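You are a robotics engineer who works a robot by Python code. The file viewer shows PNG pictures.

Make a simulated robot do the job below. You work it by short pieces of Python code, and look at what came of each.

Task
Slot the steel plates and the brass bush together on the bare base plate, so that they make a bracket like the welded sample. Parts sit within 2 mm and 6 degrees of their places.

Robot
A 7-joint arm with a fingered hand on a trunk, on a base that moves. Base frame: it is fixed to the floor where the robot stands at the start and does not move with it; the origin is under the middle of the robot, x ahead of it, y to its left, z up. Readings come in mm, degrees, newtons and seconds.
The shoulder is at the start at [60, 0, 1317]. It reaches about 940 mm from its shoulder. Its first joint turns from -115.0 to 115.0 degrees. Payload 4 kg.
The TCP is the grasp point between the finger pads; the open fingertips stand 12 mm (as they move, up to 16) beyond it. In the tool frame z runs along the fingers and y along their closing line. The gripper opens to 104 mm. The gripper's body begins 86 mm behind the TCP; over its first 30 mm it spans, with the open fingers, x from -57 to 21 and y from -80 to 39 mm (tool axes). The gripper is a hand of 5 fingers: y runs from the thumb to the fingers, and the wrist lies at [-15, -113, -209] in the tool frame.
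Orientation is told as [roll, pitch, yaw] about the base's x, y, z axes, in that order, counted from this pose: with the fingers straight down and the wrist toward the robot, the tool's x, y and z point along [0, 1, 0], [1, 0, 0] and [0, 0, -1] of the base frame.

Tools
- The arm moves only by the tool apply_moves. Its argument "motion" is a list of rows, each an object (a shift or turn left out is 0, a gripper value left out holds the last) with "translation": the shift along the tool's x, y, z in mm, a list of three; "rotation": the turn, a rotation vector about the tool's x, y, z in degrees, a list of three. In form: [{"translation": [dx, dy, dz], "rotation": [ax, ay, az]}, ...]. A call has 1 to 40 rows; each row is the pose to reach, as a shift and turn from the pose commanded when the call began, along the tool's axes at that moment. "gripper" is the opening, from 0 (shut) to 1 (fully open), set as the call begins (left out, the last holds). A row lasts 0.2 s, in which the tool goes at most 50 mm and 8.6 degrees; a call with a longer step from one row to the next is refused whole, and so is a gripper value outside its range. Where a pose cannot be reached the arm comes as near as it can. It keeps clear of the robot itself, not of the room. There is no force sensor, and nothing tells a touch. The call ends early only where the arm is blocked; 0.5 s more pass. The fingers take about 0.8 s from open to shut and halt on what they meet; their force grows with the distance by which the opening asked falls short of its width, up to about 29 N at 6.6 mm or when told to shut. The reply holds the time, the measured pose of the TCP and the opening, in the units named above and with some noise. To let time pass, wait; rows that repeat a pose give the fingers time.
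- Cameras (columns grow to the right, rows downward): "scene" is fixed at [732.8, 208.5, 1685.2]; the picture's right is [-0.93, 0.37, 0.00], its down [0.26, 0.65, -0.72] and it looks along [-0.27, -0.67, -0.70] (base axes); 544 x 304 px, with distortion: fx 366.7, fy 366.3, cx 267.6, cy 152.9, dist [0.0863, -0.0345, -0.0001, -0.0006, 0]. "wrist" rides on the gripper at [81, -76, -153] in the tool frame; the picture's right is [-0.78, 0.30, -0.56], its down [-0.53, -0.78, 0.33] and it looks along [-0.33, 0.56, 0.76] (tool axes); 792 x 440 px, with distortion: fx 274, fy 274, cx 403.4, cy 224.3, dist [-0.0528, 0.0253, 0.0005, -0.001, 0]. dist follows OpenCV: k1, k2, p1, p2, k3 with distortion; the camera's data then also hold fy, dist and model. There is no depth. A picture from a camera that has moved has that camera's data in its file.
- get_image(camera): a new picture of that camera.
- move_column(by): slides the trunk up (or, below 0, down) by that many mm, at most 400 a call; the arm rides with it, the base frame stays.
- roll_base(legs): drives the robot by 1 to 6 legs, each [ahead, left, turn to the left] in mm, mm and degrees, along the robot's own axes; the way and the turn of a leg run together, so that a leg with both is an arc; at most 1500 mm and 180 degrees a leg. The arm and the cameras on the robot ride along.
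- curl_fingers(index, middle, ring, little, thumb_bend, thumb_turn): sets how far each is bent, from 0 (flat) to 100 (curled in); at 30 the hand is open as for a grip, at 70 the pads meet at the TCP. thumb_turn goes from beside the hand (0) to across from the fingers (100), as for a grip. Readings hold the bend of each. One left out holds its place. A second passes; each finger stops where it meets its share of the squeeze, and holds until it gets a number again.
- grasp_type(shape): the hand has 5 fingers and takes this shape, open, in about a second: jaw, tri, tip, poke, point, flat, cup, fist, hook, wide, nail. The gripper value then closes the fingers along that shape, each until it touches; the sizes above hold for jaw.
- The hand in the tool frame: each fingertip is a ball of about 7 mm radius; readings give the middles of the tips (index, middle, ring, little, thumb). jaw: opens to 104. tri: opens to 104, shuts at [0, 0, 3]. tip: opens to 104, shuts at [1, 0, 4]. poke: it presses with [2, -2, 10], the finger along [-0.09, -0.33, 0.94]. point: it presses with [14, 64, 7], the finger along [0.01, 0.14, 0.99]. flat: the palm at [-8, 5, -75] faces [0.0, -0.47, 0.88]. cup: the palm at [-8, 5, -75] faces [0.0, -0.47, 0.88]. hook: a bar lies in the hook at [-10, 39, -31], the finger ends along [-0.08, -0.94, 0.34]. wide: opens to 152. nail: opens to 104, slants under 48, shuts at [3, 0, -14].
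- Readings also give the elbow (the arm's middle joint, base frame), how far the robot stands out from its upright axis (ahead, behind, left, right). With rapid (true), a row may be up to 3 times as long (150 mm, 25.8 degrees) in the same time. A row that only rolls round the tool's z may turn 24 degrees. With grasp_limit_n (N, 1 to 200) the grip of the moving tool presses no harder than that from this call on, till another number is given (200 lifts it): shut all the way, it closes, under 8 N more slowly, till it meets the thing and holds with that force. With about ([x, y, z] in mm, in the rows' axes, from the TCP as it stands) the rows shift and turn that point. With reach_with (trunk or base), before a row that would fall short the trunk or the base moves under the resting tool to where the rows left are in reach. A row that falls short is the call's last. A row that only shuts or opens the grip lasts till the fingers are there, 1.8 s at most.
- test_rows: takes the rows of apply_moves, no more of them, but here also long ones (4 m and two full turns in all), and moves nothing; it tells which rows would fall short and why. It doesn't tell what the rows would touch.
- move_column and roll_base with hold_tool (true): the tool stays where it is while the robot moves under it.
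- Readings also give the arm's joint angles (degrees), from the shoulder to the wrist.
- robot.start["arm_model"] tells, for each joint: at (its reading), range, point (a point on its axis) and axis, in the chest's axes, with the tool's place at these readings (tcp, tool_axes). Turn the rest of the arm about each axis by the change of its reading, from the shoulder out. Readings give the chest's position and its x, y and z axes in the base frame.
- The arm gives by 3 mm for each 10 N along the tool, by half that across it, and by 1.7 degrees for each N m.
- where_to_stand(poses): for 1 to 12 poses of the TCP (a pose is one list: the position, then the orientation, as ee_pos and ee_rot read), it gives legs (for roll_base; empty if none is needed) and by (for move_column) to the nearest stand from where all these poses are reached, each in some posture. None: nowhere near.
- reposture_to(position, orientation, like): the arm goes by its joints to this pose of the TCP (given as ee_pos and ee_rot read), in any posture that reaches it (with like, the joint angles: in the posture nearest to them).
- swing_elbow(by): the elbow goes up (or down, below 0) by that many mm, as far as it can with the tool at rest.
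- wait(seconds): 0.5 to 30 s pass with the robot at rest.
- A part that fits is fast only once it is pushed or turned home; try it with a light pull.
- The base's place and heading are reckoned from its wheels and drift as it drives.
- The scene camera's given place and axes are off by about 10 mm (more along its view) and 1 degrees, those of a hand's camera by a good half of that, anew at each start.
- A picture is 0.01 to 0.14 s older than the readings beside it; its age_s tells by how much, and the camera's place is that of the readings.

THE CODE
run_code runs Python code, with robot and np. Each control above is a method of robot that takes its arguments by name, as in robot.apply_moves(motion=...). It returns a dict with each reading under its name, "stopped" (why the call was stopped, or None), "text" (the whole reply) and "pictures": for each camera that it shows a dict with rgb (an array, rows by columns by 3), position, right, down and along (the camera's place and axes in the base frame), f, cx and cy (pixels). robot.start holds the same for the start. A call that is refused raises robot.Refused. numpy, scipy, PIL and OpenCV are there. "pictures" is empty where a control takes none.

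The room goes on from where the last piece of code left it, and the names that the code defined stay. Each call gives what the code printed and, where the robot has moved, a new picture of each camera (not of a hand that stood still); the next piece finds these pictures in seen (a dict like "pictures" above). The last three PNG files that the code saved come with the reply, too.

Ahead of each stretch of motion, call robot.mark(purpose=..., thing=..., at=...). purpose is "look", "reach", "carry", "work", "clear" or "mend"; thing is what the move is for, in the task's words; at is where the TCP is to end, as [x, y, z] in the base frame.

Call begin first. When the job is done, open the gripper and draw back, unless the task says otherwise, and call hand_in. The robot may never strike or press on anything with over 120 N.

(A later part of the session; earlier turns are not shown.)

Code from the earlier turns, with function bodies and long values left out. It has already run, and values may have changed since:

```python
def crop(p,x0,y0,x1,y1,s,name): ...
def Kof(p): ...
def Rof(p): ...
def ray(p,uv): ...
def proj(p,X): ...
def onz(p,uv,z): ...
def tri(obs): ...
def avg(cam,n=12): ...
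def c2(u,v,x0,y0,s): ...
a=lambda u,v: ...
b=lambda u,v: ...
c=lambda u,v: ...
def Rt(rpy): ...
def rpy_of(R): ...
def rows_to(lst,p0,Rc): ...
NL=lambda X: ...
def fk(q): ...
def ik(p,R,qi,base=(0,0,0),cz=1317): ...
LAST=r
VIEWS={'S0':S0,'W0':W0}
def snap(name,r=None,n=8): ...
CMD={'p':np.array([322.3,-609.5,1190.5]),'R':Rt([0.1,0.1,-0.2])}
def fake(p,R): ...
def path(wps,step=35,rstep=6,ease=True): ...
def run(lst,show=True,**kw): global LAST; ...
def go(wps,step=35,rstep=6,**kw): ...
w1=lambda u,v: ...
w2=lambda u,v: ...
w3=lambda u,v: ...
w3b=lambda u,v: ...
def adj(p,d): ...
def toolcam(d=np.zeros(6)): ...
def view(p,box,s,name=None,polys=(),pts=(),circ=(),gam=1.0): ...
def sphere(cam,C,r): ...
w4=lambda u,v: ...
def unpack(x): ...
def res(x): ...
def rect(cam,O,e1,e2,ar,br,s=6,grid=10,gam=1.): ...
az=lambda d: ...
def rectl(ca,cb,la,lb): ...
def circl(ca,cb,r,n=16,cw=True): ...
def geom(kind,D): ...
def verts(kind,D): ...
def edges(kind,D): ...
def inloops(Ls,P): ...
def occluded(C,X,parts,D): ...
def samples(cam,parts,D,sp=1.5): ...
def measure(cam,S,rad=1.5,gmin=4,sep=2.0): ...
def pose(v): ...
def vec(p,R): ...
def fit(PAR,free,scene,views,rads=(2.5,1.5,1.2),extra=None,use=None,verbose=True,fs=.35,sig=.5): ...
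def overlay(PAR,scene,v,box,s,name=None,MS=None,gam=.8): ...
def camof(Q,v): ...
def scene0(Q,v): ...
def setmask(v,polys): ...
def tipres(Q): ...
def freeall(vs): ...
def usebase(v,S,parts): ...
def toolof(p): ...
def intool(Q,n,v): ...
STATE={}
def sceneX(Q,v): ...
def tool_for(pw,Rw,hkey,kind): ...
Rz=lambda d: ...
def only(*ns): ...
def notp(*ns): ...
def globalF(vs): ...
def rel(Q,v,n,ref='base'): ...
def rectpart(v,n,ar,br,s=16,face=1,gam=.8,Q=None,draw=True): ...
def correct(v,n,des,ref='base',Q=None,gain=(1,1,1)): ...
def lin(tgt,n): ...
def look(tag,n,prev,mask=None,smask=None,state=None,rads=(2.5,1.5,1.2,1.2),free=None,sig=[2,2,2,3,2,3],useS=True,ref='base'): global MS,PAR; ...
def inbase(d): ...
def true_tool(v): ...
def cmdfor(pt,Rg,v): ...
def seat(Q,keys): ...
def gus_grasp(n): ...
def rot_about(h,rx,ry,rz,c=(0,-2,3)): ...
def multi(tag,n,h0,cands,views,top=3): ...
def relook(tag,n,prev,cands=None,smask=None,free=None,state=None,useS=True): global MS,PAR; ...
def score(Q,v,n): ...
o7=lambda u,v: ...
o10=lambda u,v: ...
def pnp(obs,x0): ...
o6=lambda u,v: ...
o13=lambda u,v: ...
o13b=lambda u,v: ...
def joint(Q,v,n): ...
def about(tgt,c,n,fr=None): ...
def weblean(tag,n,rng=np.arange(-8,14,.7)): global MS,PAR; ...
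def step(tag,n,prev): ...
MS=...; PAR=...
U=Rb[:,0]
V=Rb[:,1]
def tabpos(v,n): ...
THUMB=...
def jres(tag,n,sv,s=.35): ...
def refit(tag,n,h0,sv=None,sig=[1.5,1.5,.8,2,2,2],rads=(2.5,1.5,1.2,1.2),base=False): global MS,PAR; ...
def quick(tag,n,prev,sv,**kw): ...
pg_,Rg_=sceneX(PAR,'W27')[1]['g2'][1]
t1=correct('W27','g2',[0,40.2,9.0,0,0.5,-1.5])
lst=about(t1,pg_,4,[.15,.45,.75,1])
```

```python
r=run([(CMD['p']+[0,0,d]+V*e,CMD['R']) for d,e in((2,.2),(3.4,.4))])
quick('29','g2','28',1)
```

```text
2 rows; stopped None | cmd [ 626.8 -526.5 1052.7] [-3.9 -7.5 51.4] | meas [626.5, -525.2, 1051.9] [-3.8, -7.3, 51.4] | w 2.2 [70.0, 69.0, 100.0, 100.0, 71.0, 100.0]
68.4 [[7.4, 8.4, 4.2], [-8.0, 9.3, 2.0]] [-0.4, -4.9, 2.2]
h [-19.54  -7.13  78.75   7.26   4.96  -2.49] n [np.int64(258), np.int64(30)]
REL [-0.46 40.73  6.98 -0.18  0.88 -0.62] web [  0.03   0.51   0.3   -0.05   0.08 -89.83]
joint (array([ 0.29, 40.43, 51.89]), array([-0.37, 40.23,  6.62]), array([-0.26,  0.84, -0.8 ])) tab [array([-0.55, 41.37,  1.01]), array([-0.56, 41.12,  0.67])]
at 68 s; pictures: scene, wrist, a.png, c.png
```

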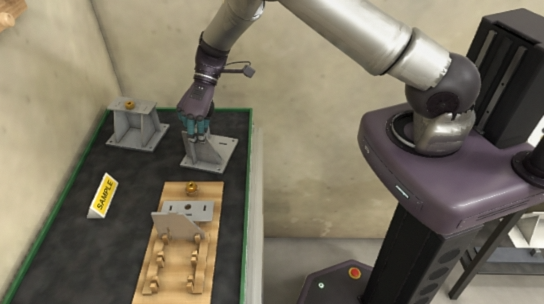

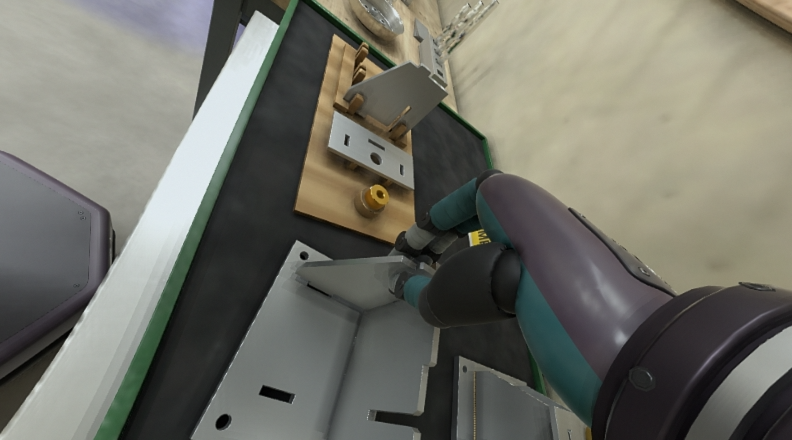

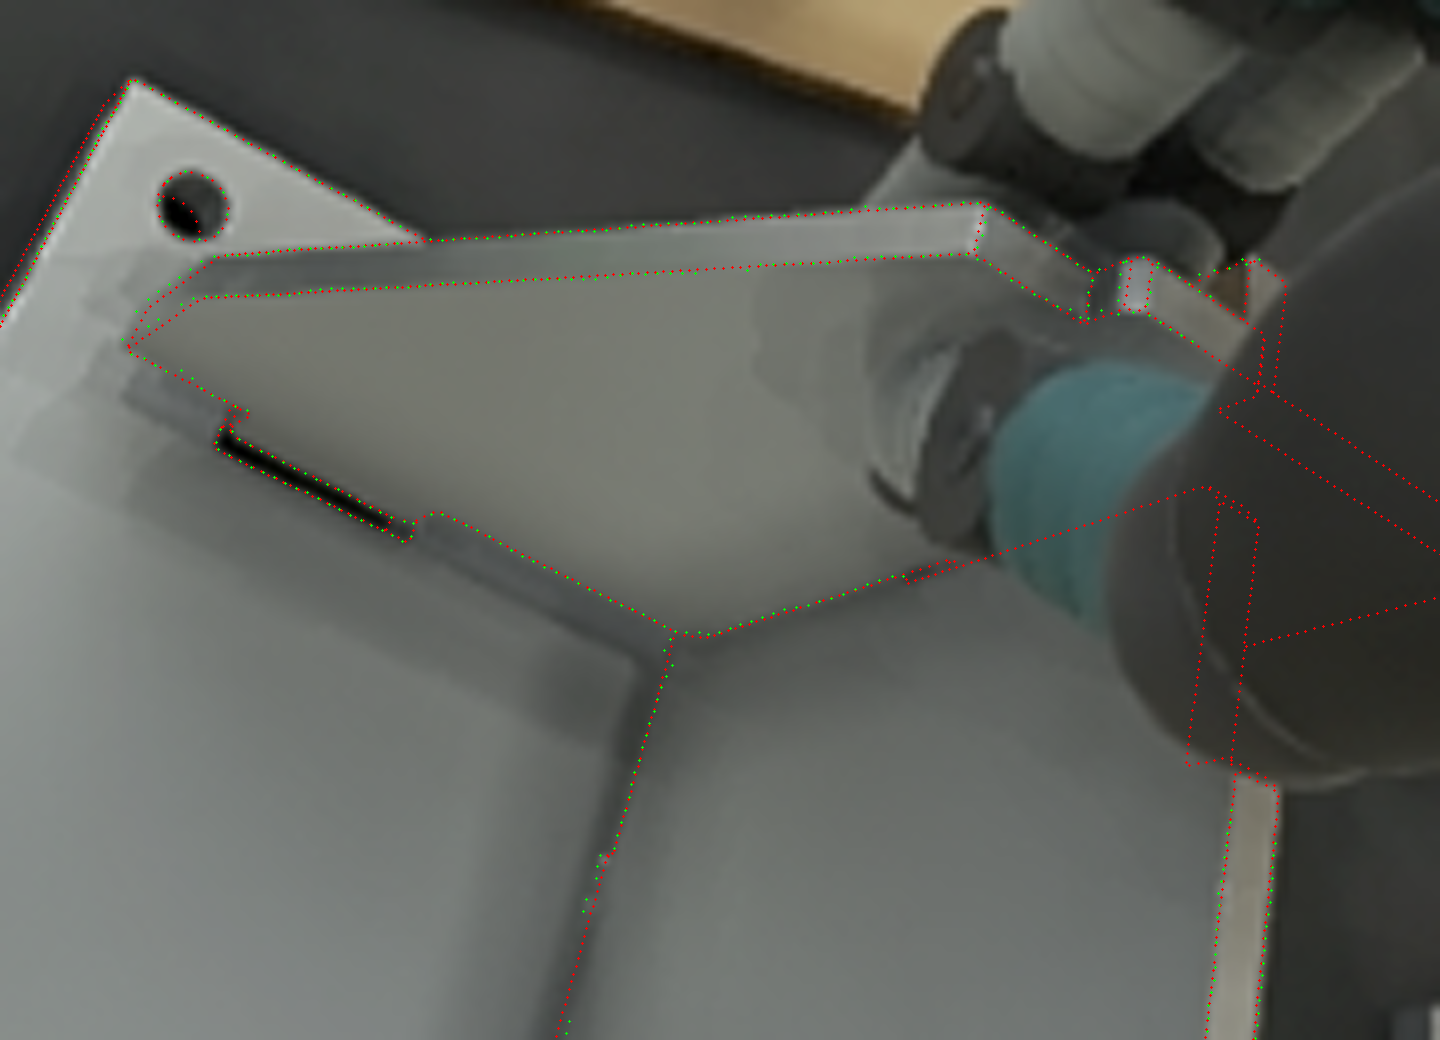

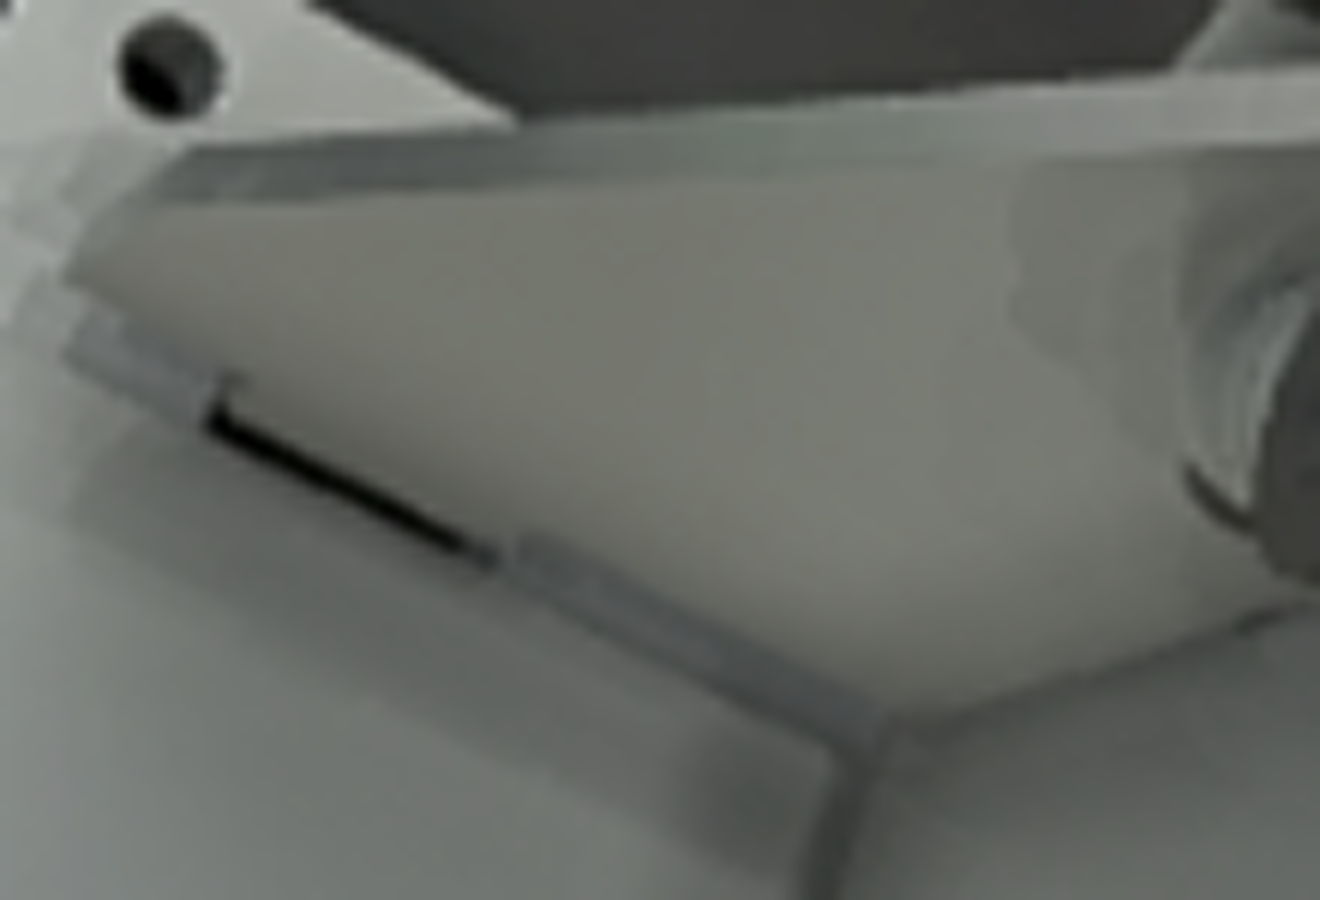

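```python
t1=correct('W29','g2',[-.1,40.2,7.2,-.18,.88,0.05])
r=run([t1,(t1[0]-[0,0,.4],t1[1]),(t1[0]-[0,0,1.8],t1[1])])
quick('30','g2','29',1)
```

```text
3 rows; stopped None | cmd [ 626.7 -527.4 1051.1] [-3.9 -7.5 52.1] | meas [626.4, -526.7, 1052.4] [-3.9, -7.5, 52.2] | w 1.9 [70.0, 70.0, 100.0, 100.0, 71.0, 100.0]
69.7 [[7.4, 8.4, 4.2], [-8.0, 9.3, 2.0]] [-0.4, -4.9, 2.2]
h [-18.99  -7.13  78.67   7.26   5.33  -2.83] n [np.int64(239), np.int64(37)]
REL [ 0.02 40.81  6.89 -0.03  1.02  0.53] web [  0.02   0.52   0.33  -0.95   0.1  -89.89]
joint (array([ 0.02, 40.4 , 51.76]), array([-0.03, 40.3 ,  6.49]), array([-0.13,  0.07,  0.42])) tab [array([-0.09, 40.25,  1.06]), array([-0.09, 40.46,  0.66])]
at 70 s; pictures: scene, wrist, a.png, c.png
```

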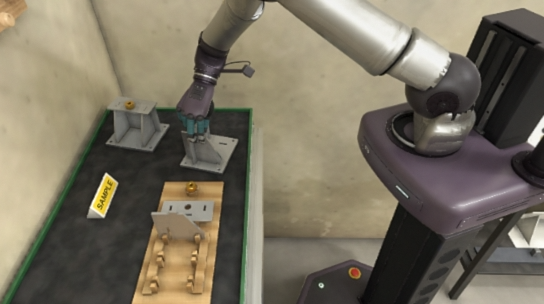

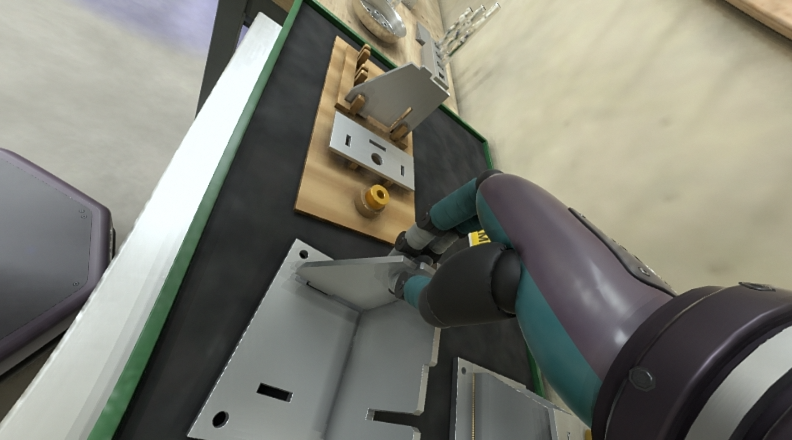

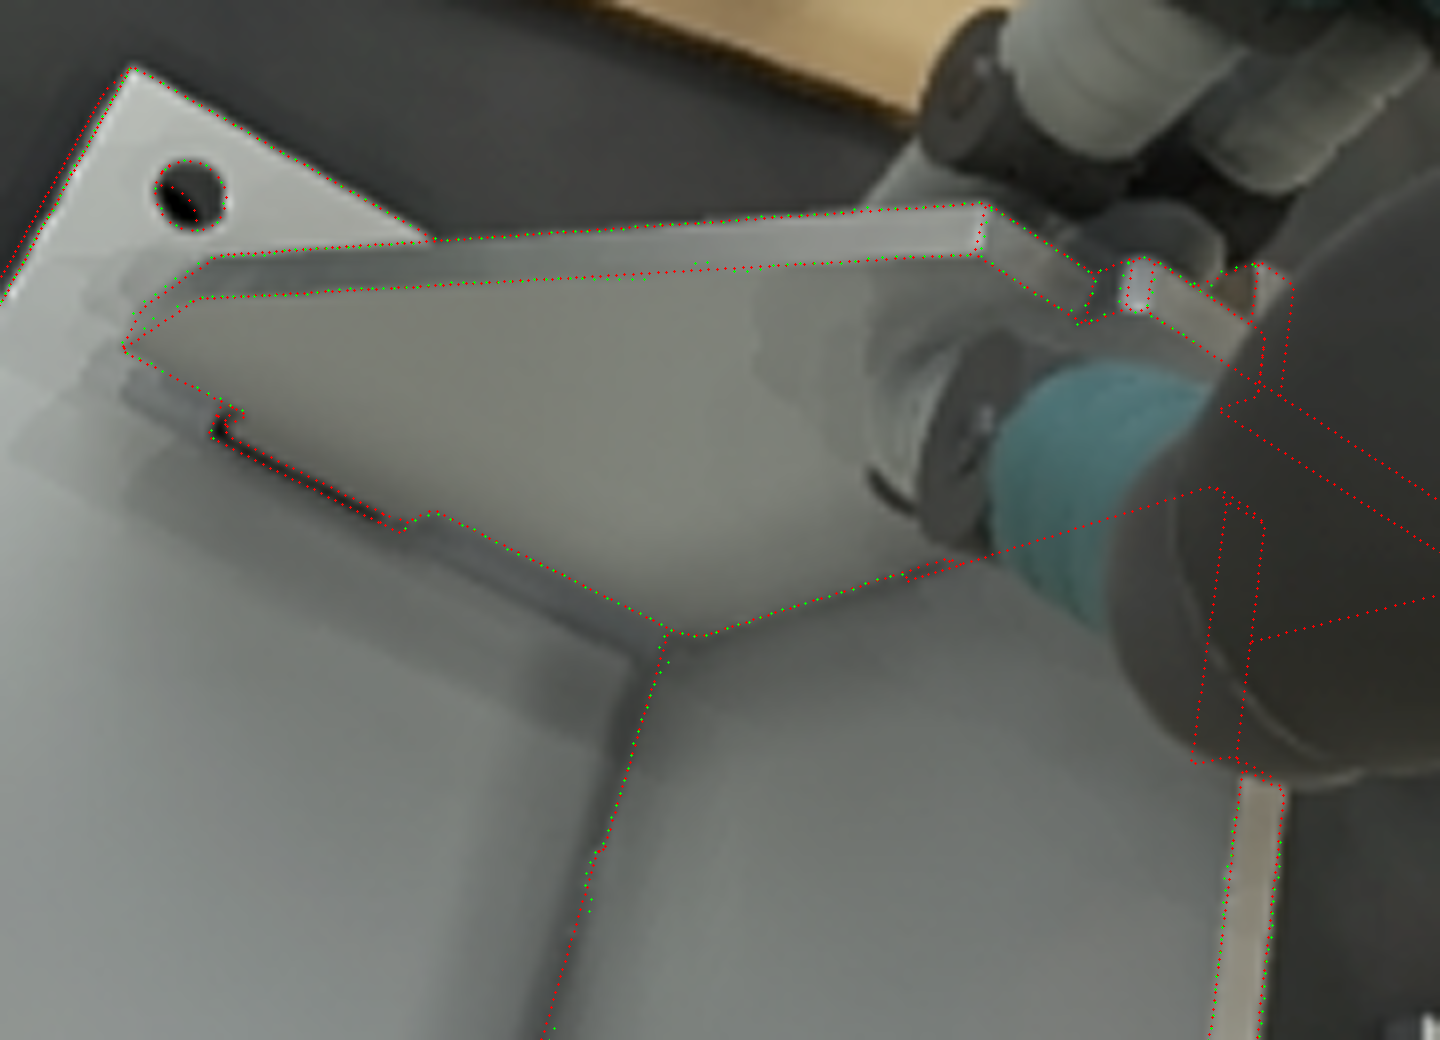

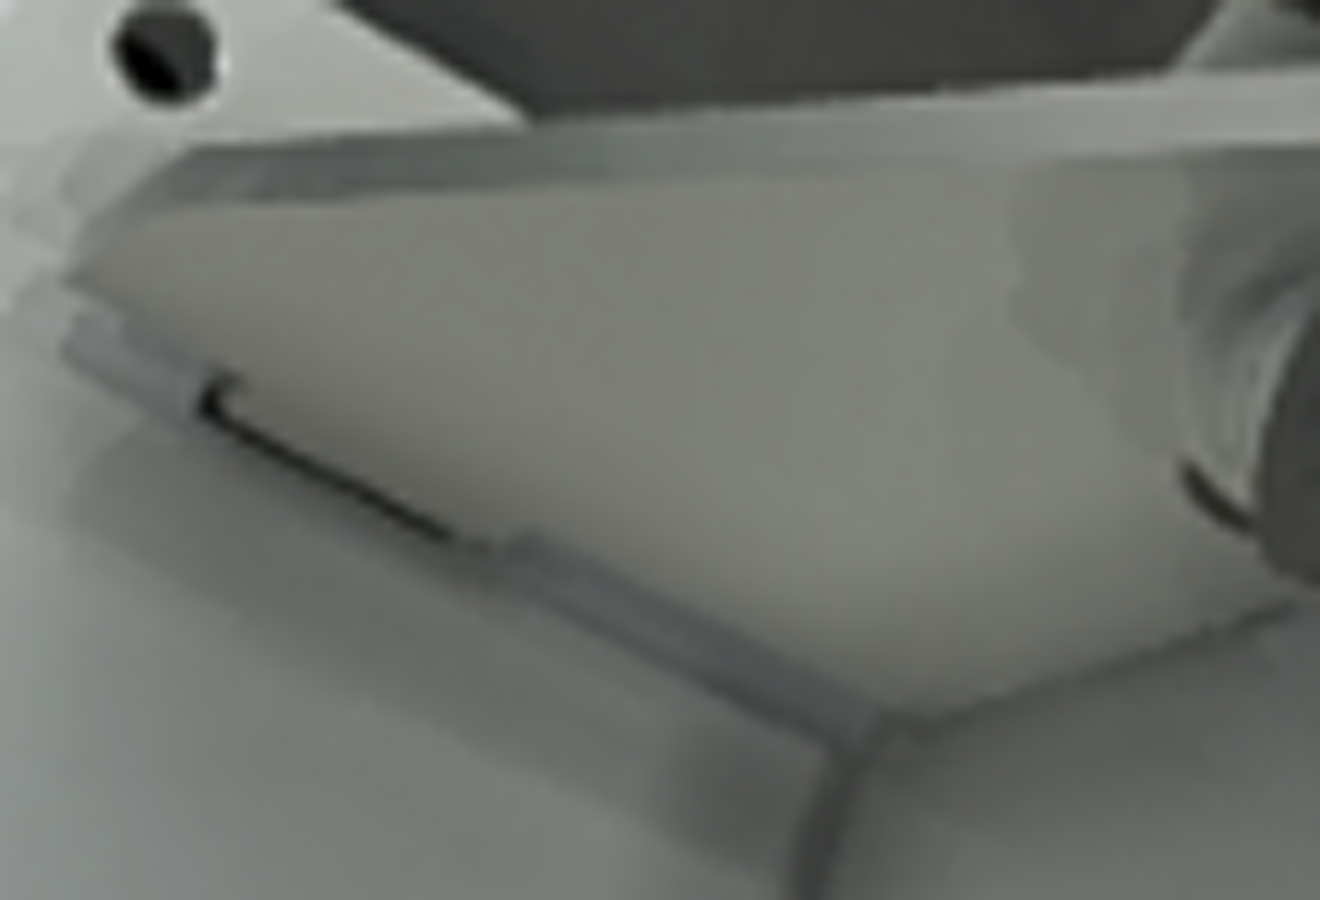

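```python
r=run([(CMD['p']-[0,0,d]-V*.2,CMD['R']) for d in(1.2,3)])
quick('31','g2','30',1)
```

```text
2 rows; stopped None | cmd [ 626.6 -527.5 1048.1] [-3.9 -7.5 52.1] | meas [626.1, -526.1, 1049.1] [-3.9, -7.5, 52.3] | w 1.9 [70.0, 69.0, 100.0, 100.0, 71.0, 100.0]
70.4 [[7.4, 8.4, 4.2], [-8.0, 9.3, 2.0]] [-0.4, -4.9, 2.2]
h [-19.15  -6.6   78.84   7.06   5.36  -3.3 ] n [np.int64(244), np.int64(29)]
REL [-0.11 40.82  3.98  0.12  1.    1.02] web [  0.04   0.55   0.36  -0.82   0.12 -89.91]
joint (array([ 0.01, 40.28, 48.8 ]), array([-0.14, 40.27,  3.53]), array([-0.01,  0.18,  0.92])) tab [array([-0.21, 39.76, -1.86]), array([-0.22, 40.16, -2.26])]
at 70 s; pictures: scene, wrist, a.png, c.png
```

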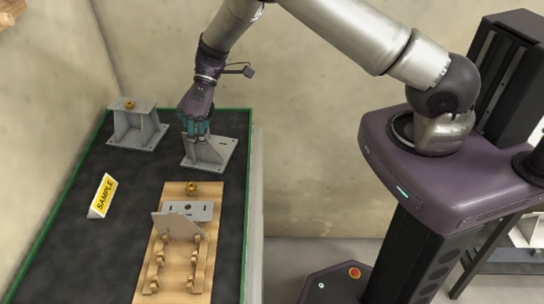

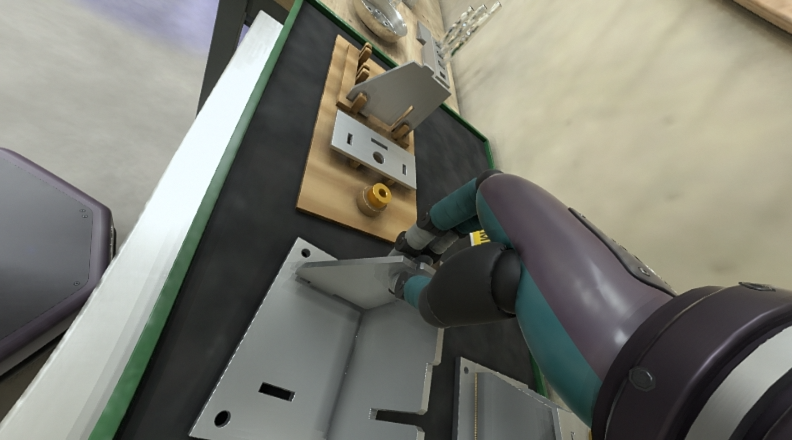

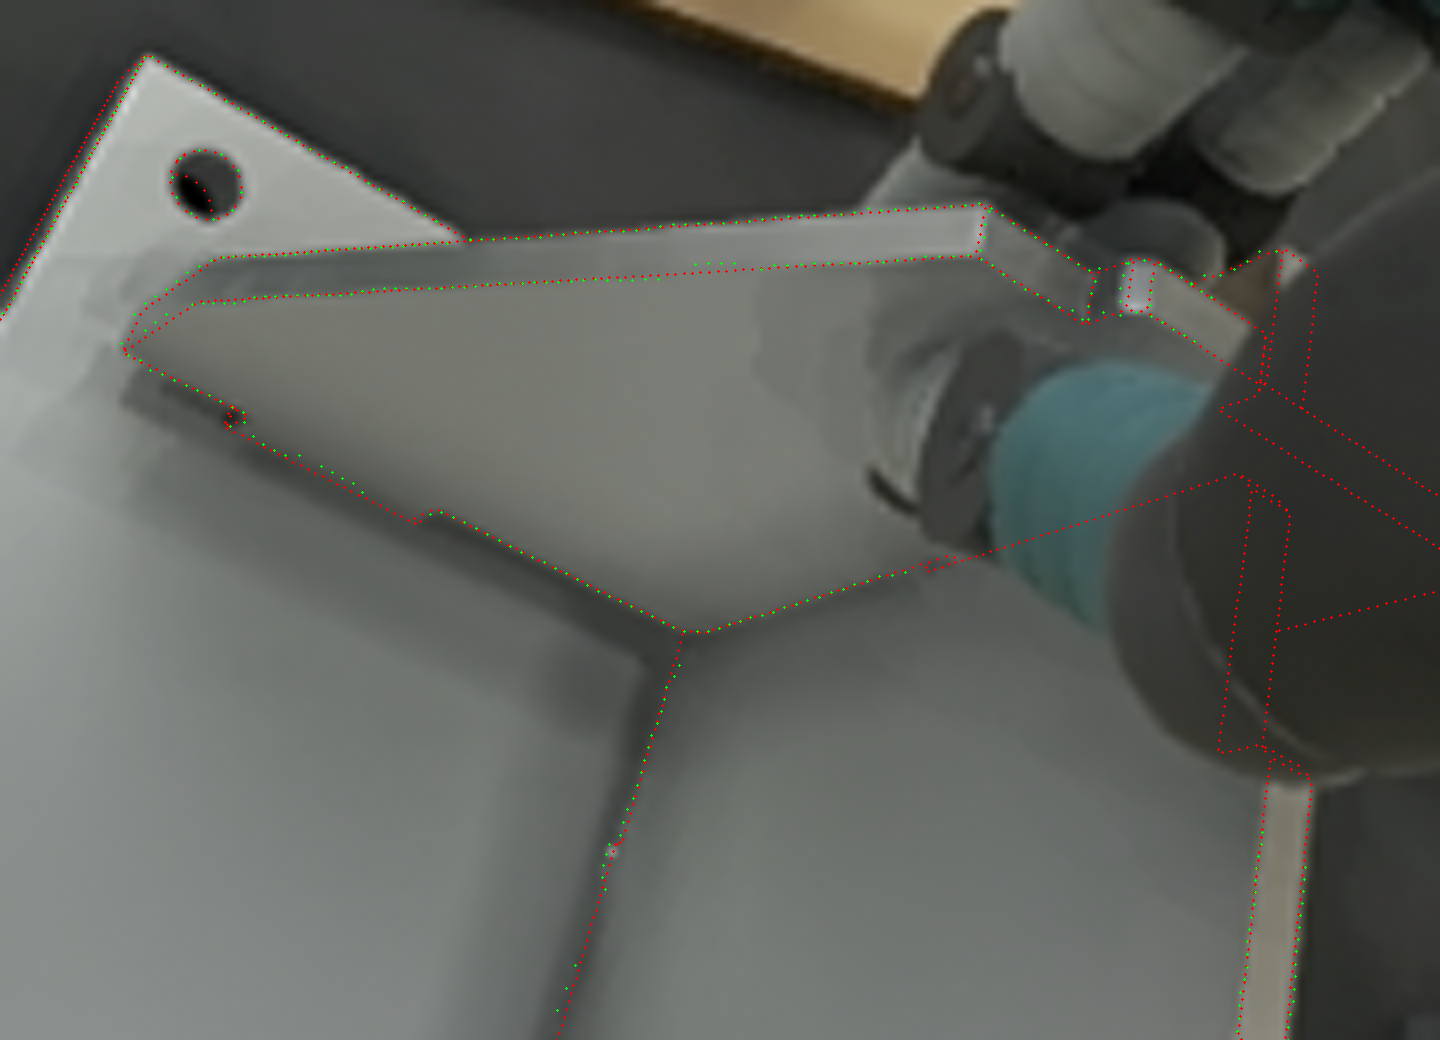

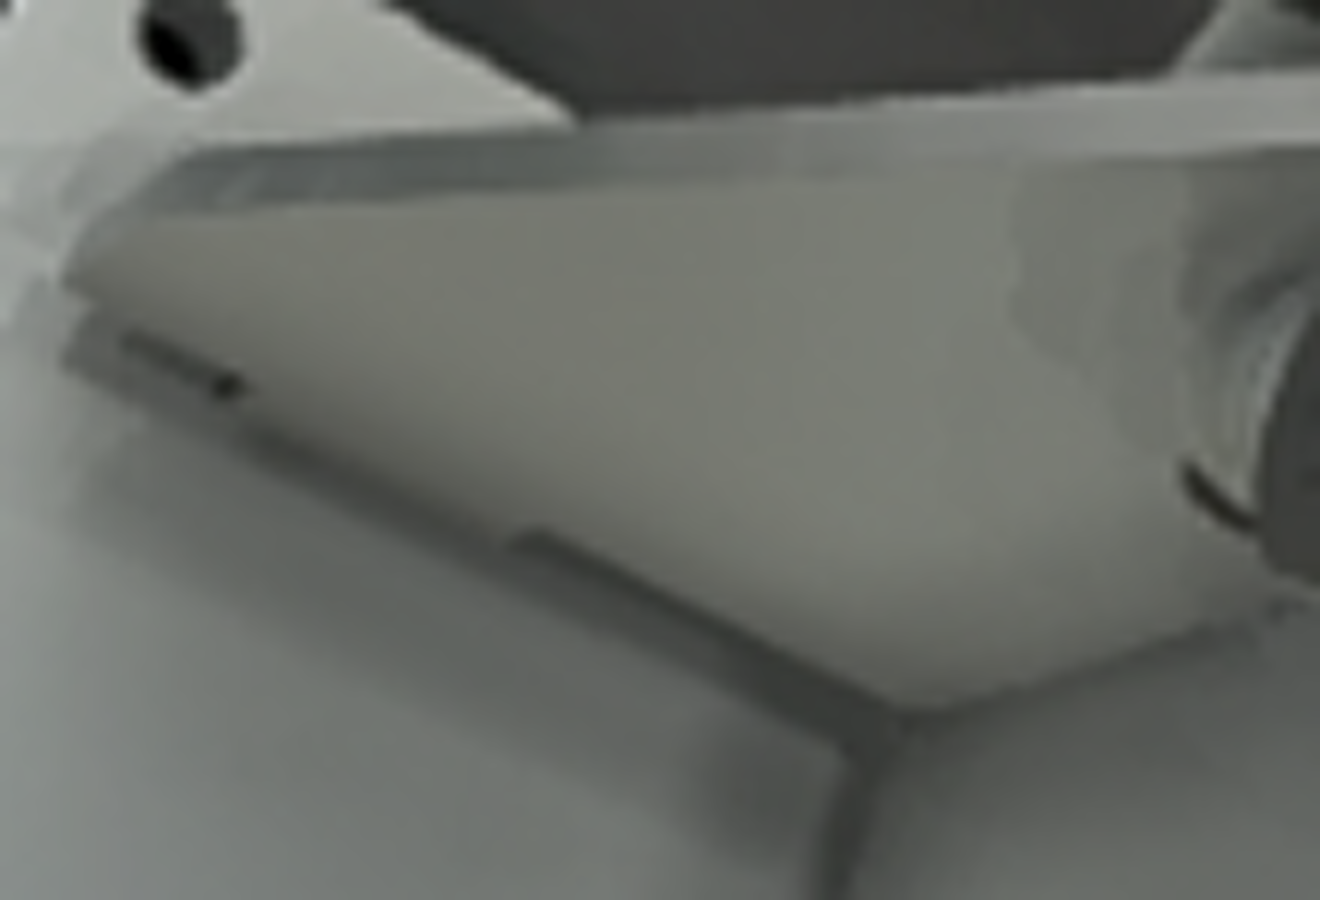

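```python
pg_,Rg_=sceneX(PAR,'W31')[1]['g2'][1]
t1=correct('W31','g2',[-.1,40.6,-1.6,0.1,0,0.7])
r=run(about(t1,pg_,3,[.35,.75,1]))
quick('32','g2','31',1)
```

```text
3 rows; stopped None | cmd [ 625.4 -526.8 1042.1] [-5.  -7.5 51.9] | meas [625.6, -526.7, 1044.7] [-4.5, -7.7, 51.8] | w 1.9 [70.0, 69.0, 100.0, 100.0, 71.0, 100.0]
71.3 [[8.6, 7.6, 3.3], [-8.0, 9.3, 2.0]] [-0.4, -4.9, 2.2]
h [-19.59  -6.59  78.4    7.19   5.11  -3.54] n [np.int64(242), np.int64(37)]
REL [ 0.04 41.04  0.7   0.18  0.02  0.81] web [  0.03   0.59   0.4    0.04   0.15 -90.06]
joint (array([ 0.03, 40.43, 45.47]), array([-0.02, 40.45,  0.2 ]), array([0.03, 0.06, 0.87])) tab [array([ 0.05, 40.2 , -6.17]), array([ 0.05, 40.53, -6.18])]
at 71 s; pictures: scene, wrist, a.png, c.png
```

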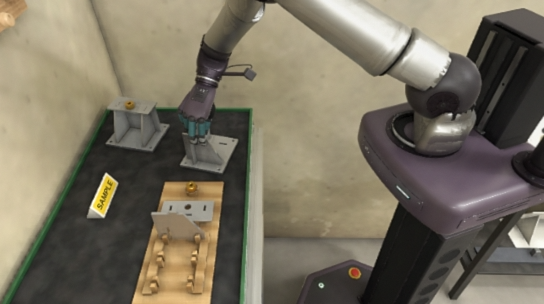

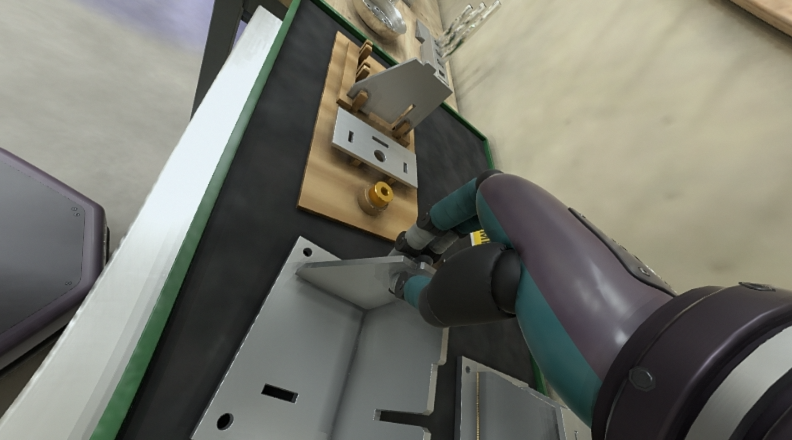

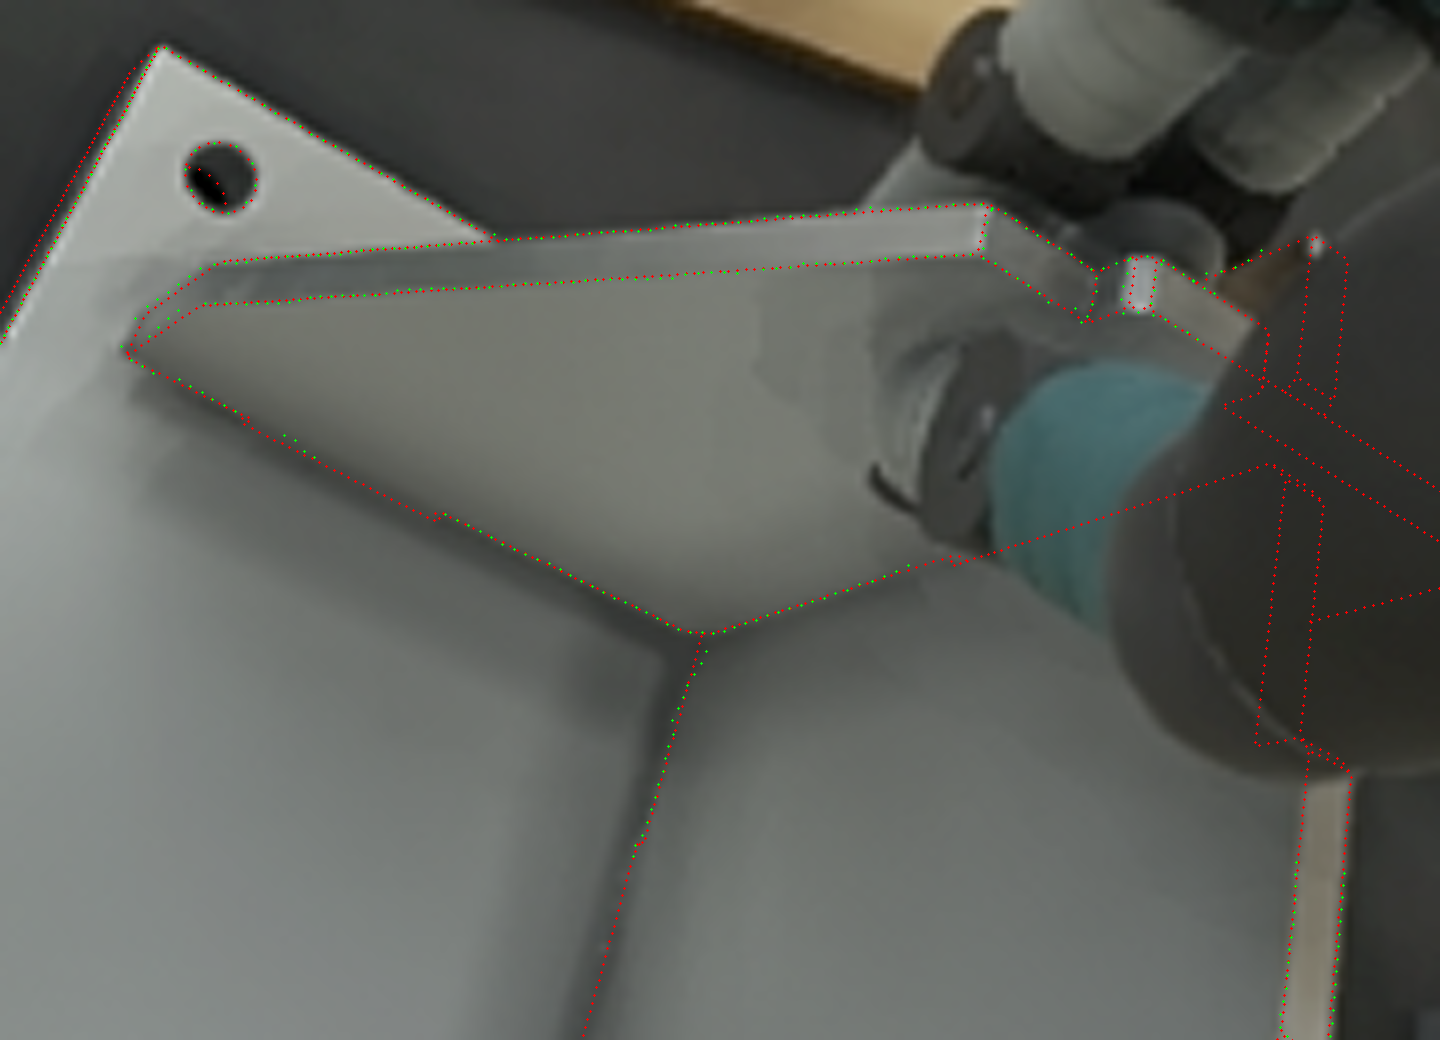

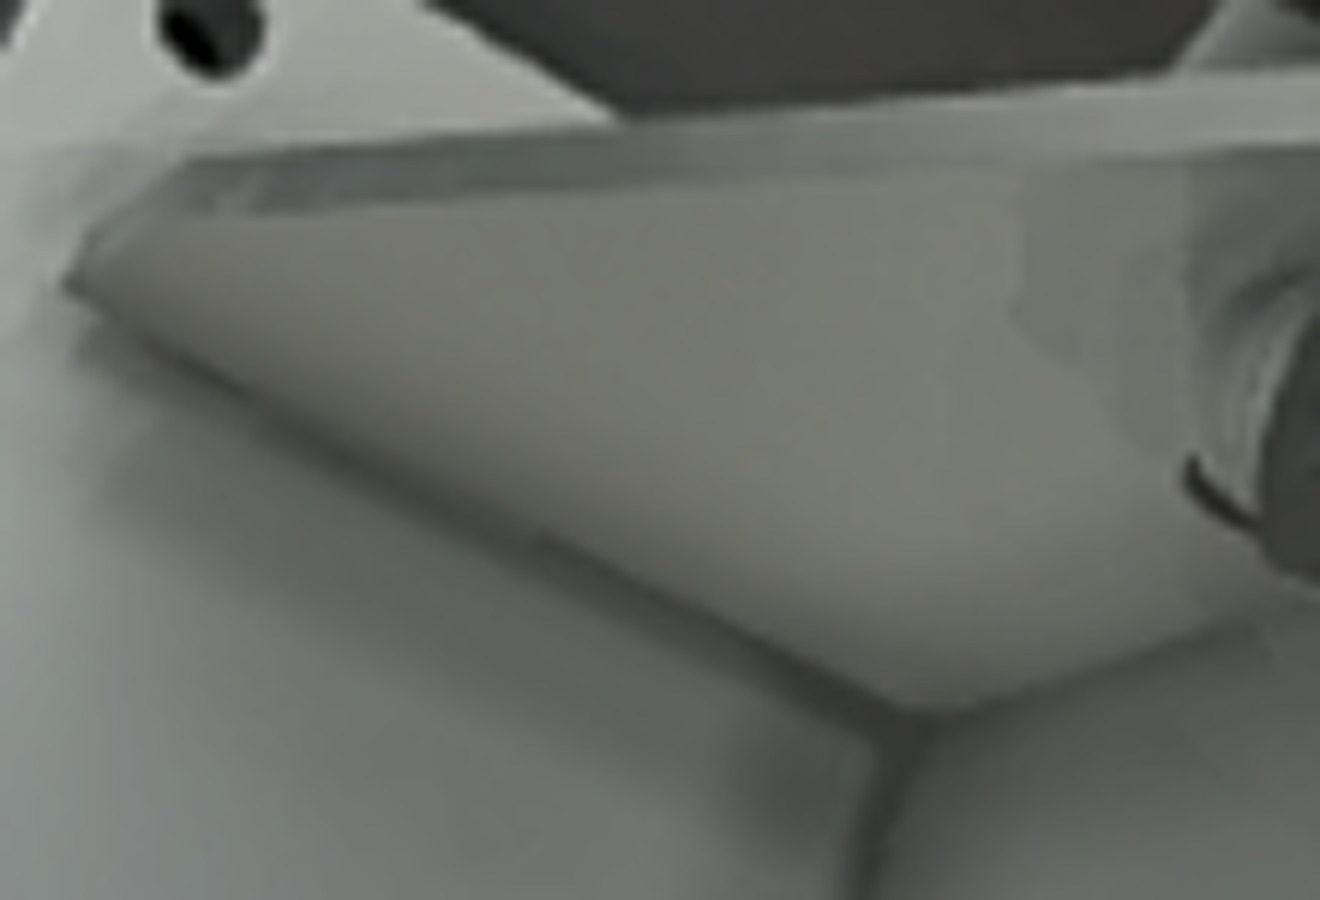

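```python
PAR['g2P']=vec(*sceneX(PAR,'W32')[1]['g2'][1])
robot.mark(purpose='clear',thing='first steel gusset plate',at=[625,-527,1090])
p0=CMD['p'].copy();Rc=CMD['R']
r=run([(p0,Rc),(p0+[0,0,8]-U*1,Rc),(p0+[0,0,25]-U*2,Rc),(p0+[0,0,48]-U*2,Rc)],gripper=0.36)
w,s=snap('33');STATE['33']={'web':'webP','g2':'g2P'};PAR['dW33']=np.zeros(6);VIEWS['W33']['mask']=VIEWS['W4']['mask']
def smask(tag):
    uv=proj(camof(PAR,'S'+tag),toolof(VIEWS['W'+tag])[0]);setmask('S'+tag,[uv+np.array([[-26,-70],[24,-70],[16,-8],[14,12],[-13,12],[-16,-3],[-24,-9]])])
smask('33')
PAR,MS=fit(PAR,{'dW33':(np.zeros(6),[.7,.7,.7,.1,.1,.1]),'webP':(None,[.5,.5,.3,1,.2,1]),'g2P':(None,[.5,.5,.5,1,.5,1]),'base':(None,[.5,.5,.05,0,0,.5])},sceneX,['W33','S33'],rads=(2.5,1.5,1.2),use=usebase)
print(rel(PAR,'W33','web'),rel(PAR,'W33','g2'));overlay(PAR,sceneX,'W33',(200,220,470,440),5,'a.png',MS);
```

```text
4 rows; stopped None | cmd [ 623.8 -525.6 1090.1] [-5.  -7.5 51.9] | meas [623.3, -526.1, 1090.7] [-4.5, -7.7, 51.8] | w 37.6 [55.0, 56.0, 95.0, 96.0, 55.0, 100.0]
W33 1285 med 0.11; S33 353 med 0.18; 

dW33 [-0.39  0.38 -0.84  0.01 -0.07 -0.05] [0.32 0.28 0.16 0.04 0.05 0.04]
webP [ 624.48 -571.79  967.8     0.02    0.15 -125.32] [0.22 0.17 0.22 0.11 0.12 0.11]
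g2P [ 648.11 -538.91  967.87    0.07    0.03  -34.61] [0.24 0.18 0.35 0.1  0.18 0.14]
base [ 624.15 -572.25  967.36    0.      0.    -35.39] [0.16 0.12 0.05 0.06]
[ -0.003   0.564   0.438   0.018   0.146 -89.932] [ 0.226 41.055  0.511  0.075  0.027  0.782]
at 74 s; pictures: scene, wrist, a.png
```

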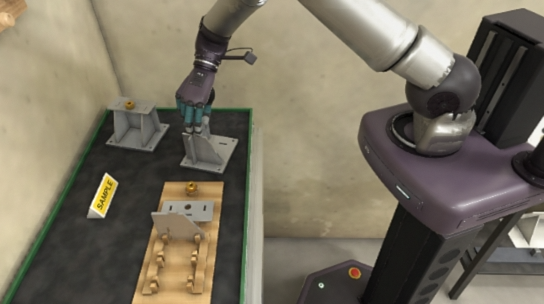

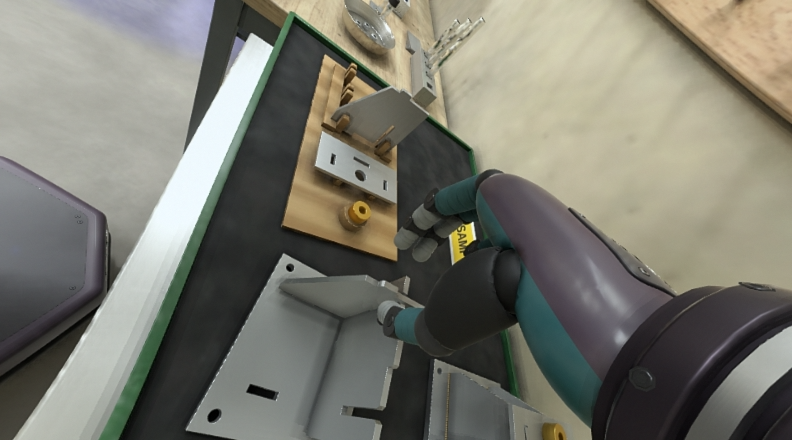

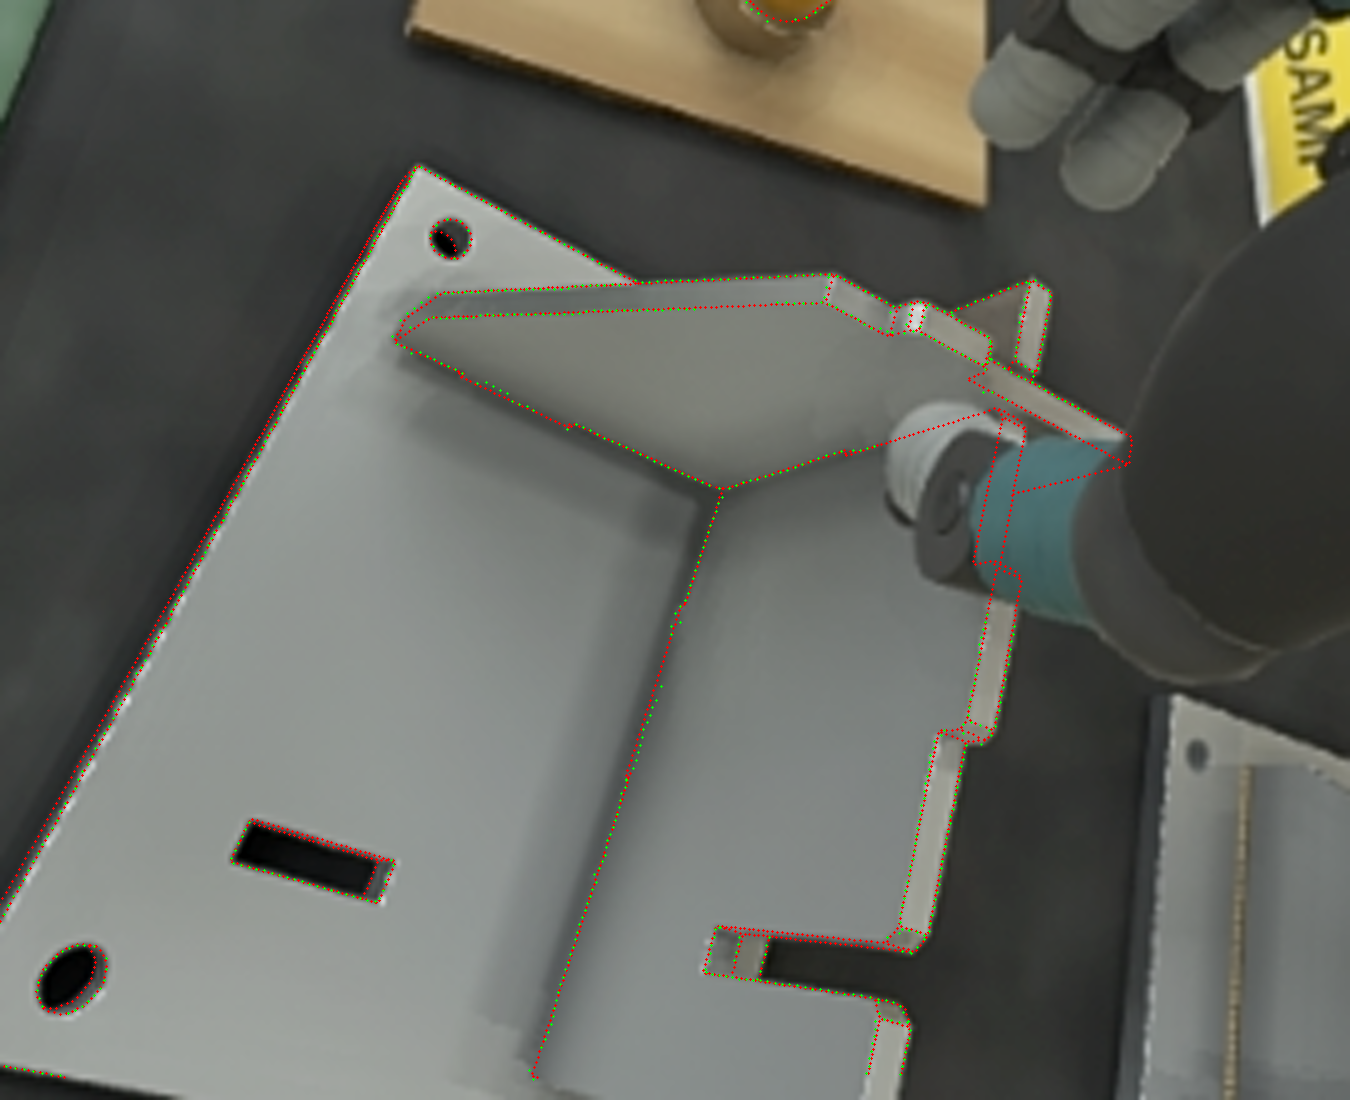

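```python
pb,Rb=pose(PAR['base']);U=Rb[:,0];V=Rb[:,1]
p,R=pose(PAR['g1']);Rg=Rt([0,0,PAR['g1'][5]+90-.15]);pg=p+R@[-27,1.2,PAR['H']-12.5]-[-.8,1.6,1.2]
robot.mark(purpose='reach',thing='second steel gusset plate',at=pg.tolist())
lst=path([([675,-420,1104],Rt([-2,-3,60])),(pg+[-6,-14,50],Rt([0,0,68])),(pg+[0,0,30],Rg),(pg,Rg)],step=30,rstep=6.8)
r=run(lst)
w,s=snap('34');STATE['34']={'web':'webP','g2':'g2P'};PAR['dW34']=np.zeros(6);VIEWS['W34']['mask']=VIEWS['W4']['mask']
PAR,MS=fit(PAR,{'dW34':(np.zeros(6),[.7,.7,.7,.1,.1,.1])},sceneX,['W34'],rads=(2.5,1.5,1.2),use=usebase)
print(intool(PAR,'g1','W34'));overlay(PAR,sceneX,'W34',(170,190,480,440),5,'a.png',MS);
```

```text
11 rows; stopped None | cmd [ 730.7 -297.4 1051.2] [ 0.   0.  69.4] | meas [729.9, -295.7, 1052.1] [-0.1, 0.3, 69.2] | w 37.6 [55.0, 56.0, 95.0, 96.0, 55.0, 100.0]
W34 644 med 0.15; 

dW34 [-0.64 -0.09  1.4  -0.02  0.18  0.02] [0.23 0.16 0.18 0.05 0.06 0.03]
(array([-26.121,  -1.594,  75.424]), array([[-1.   ,  0.004, -0.002],
       [ 0.004,  1.   , -0.002],
       [ 0.002, -0.002, -1.   ]]))
at 77 s; pictures: scene, wrist, a.png
```

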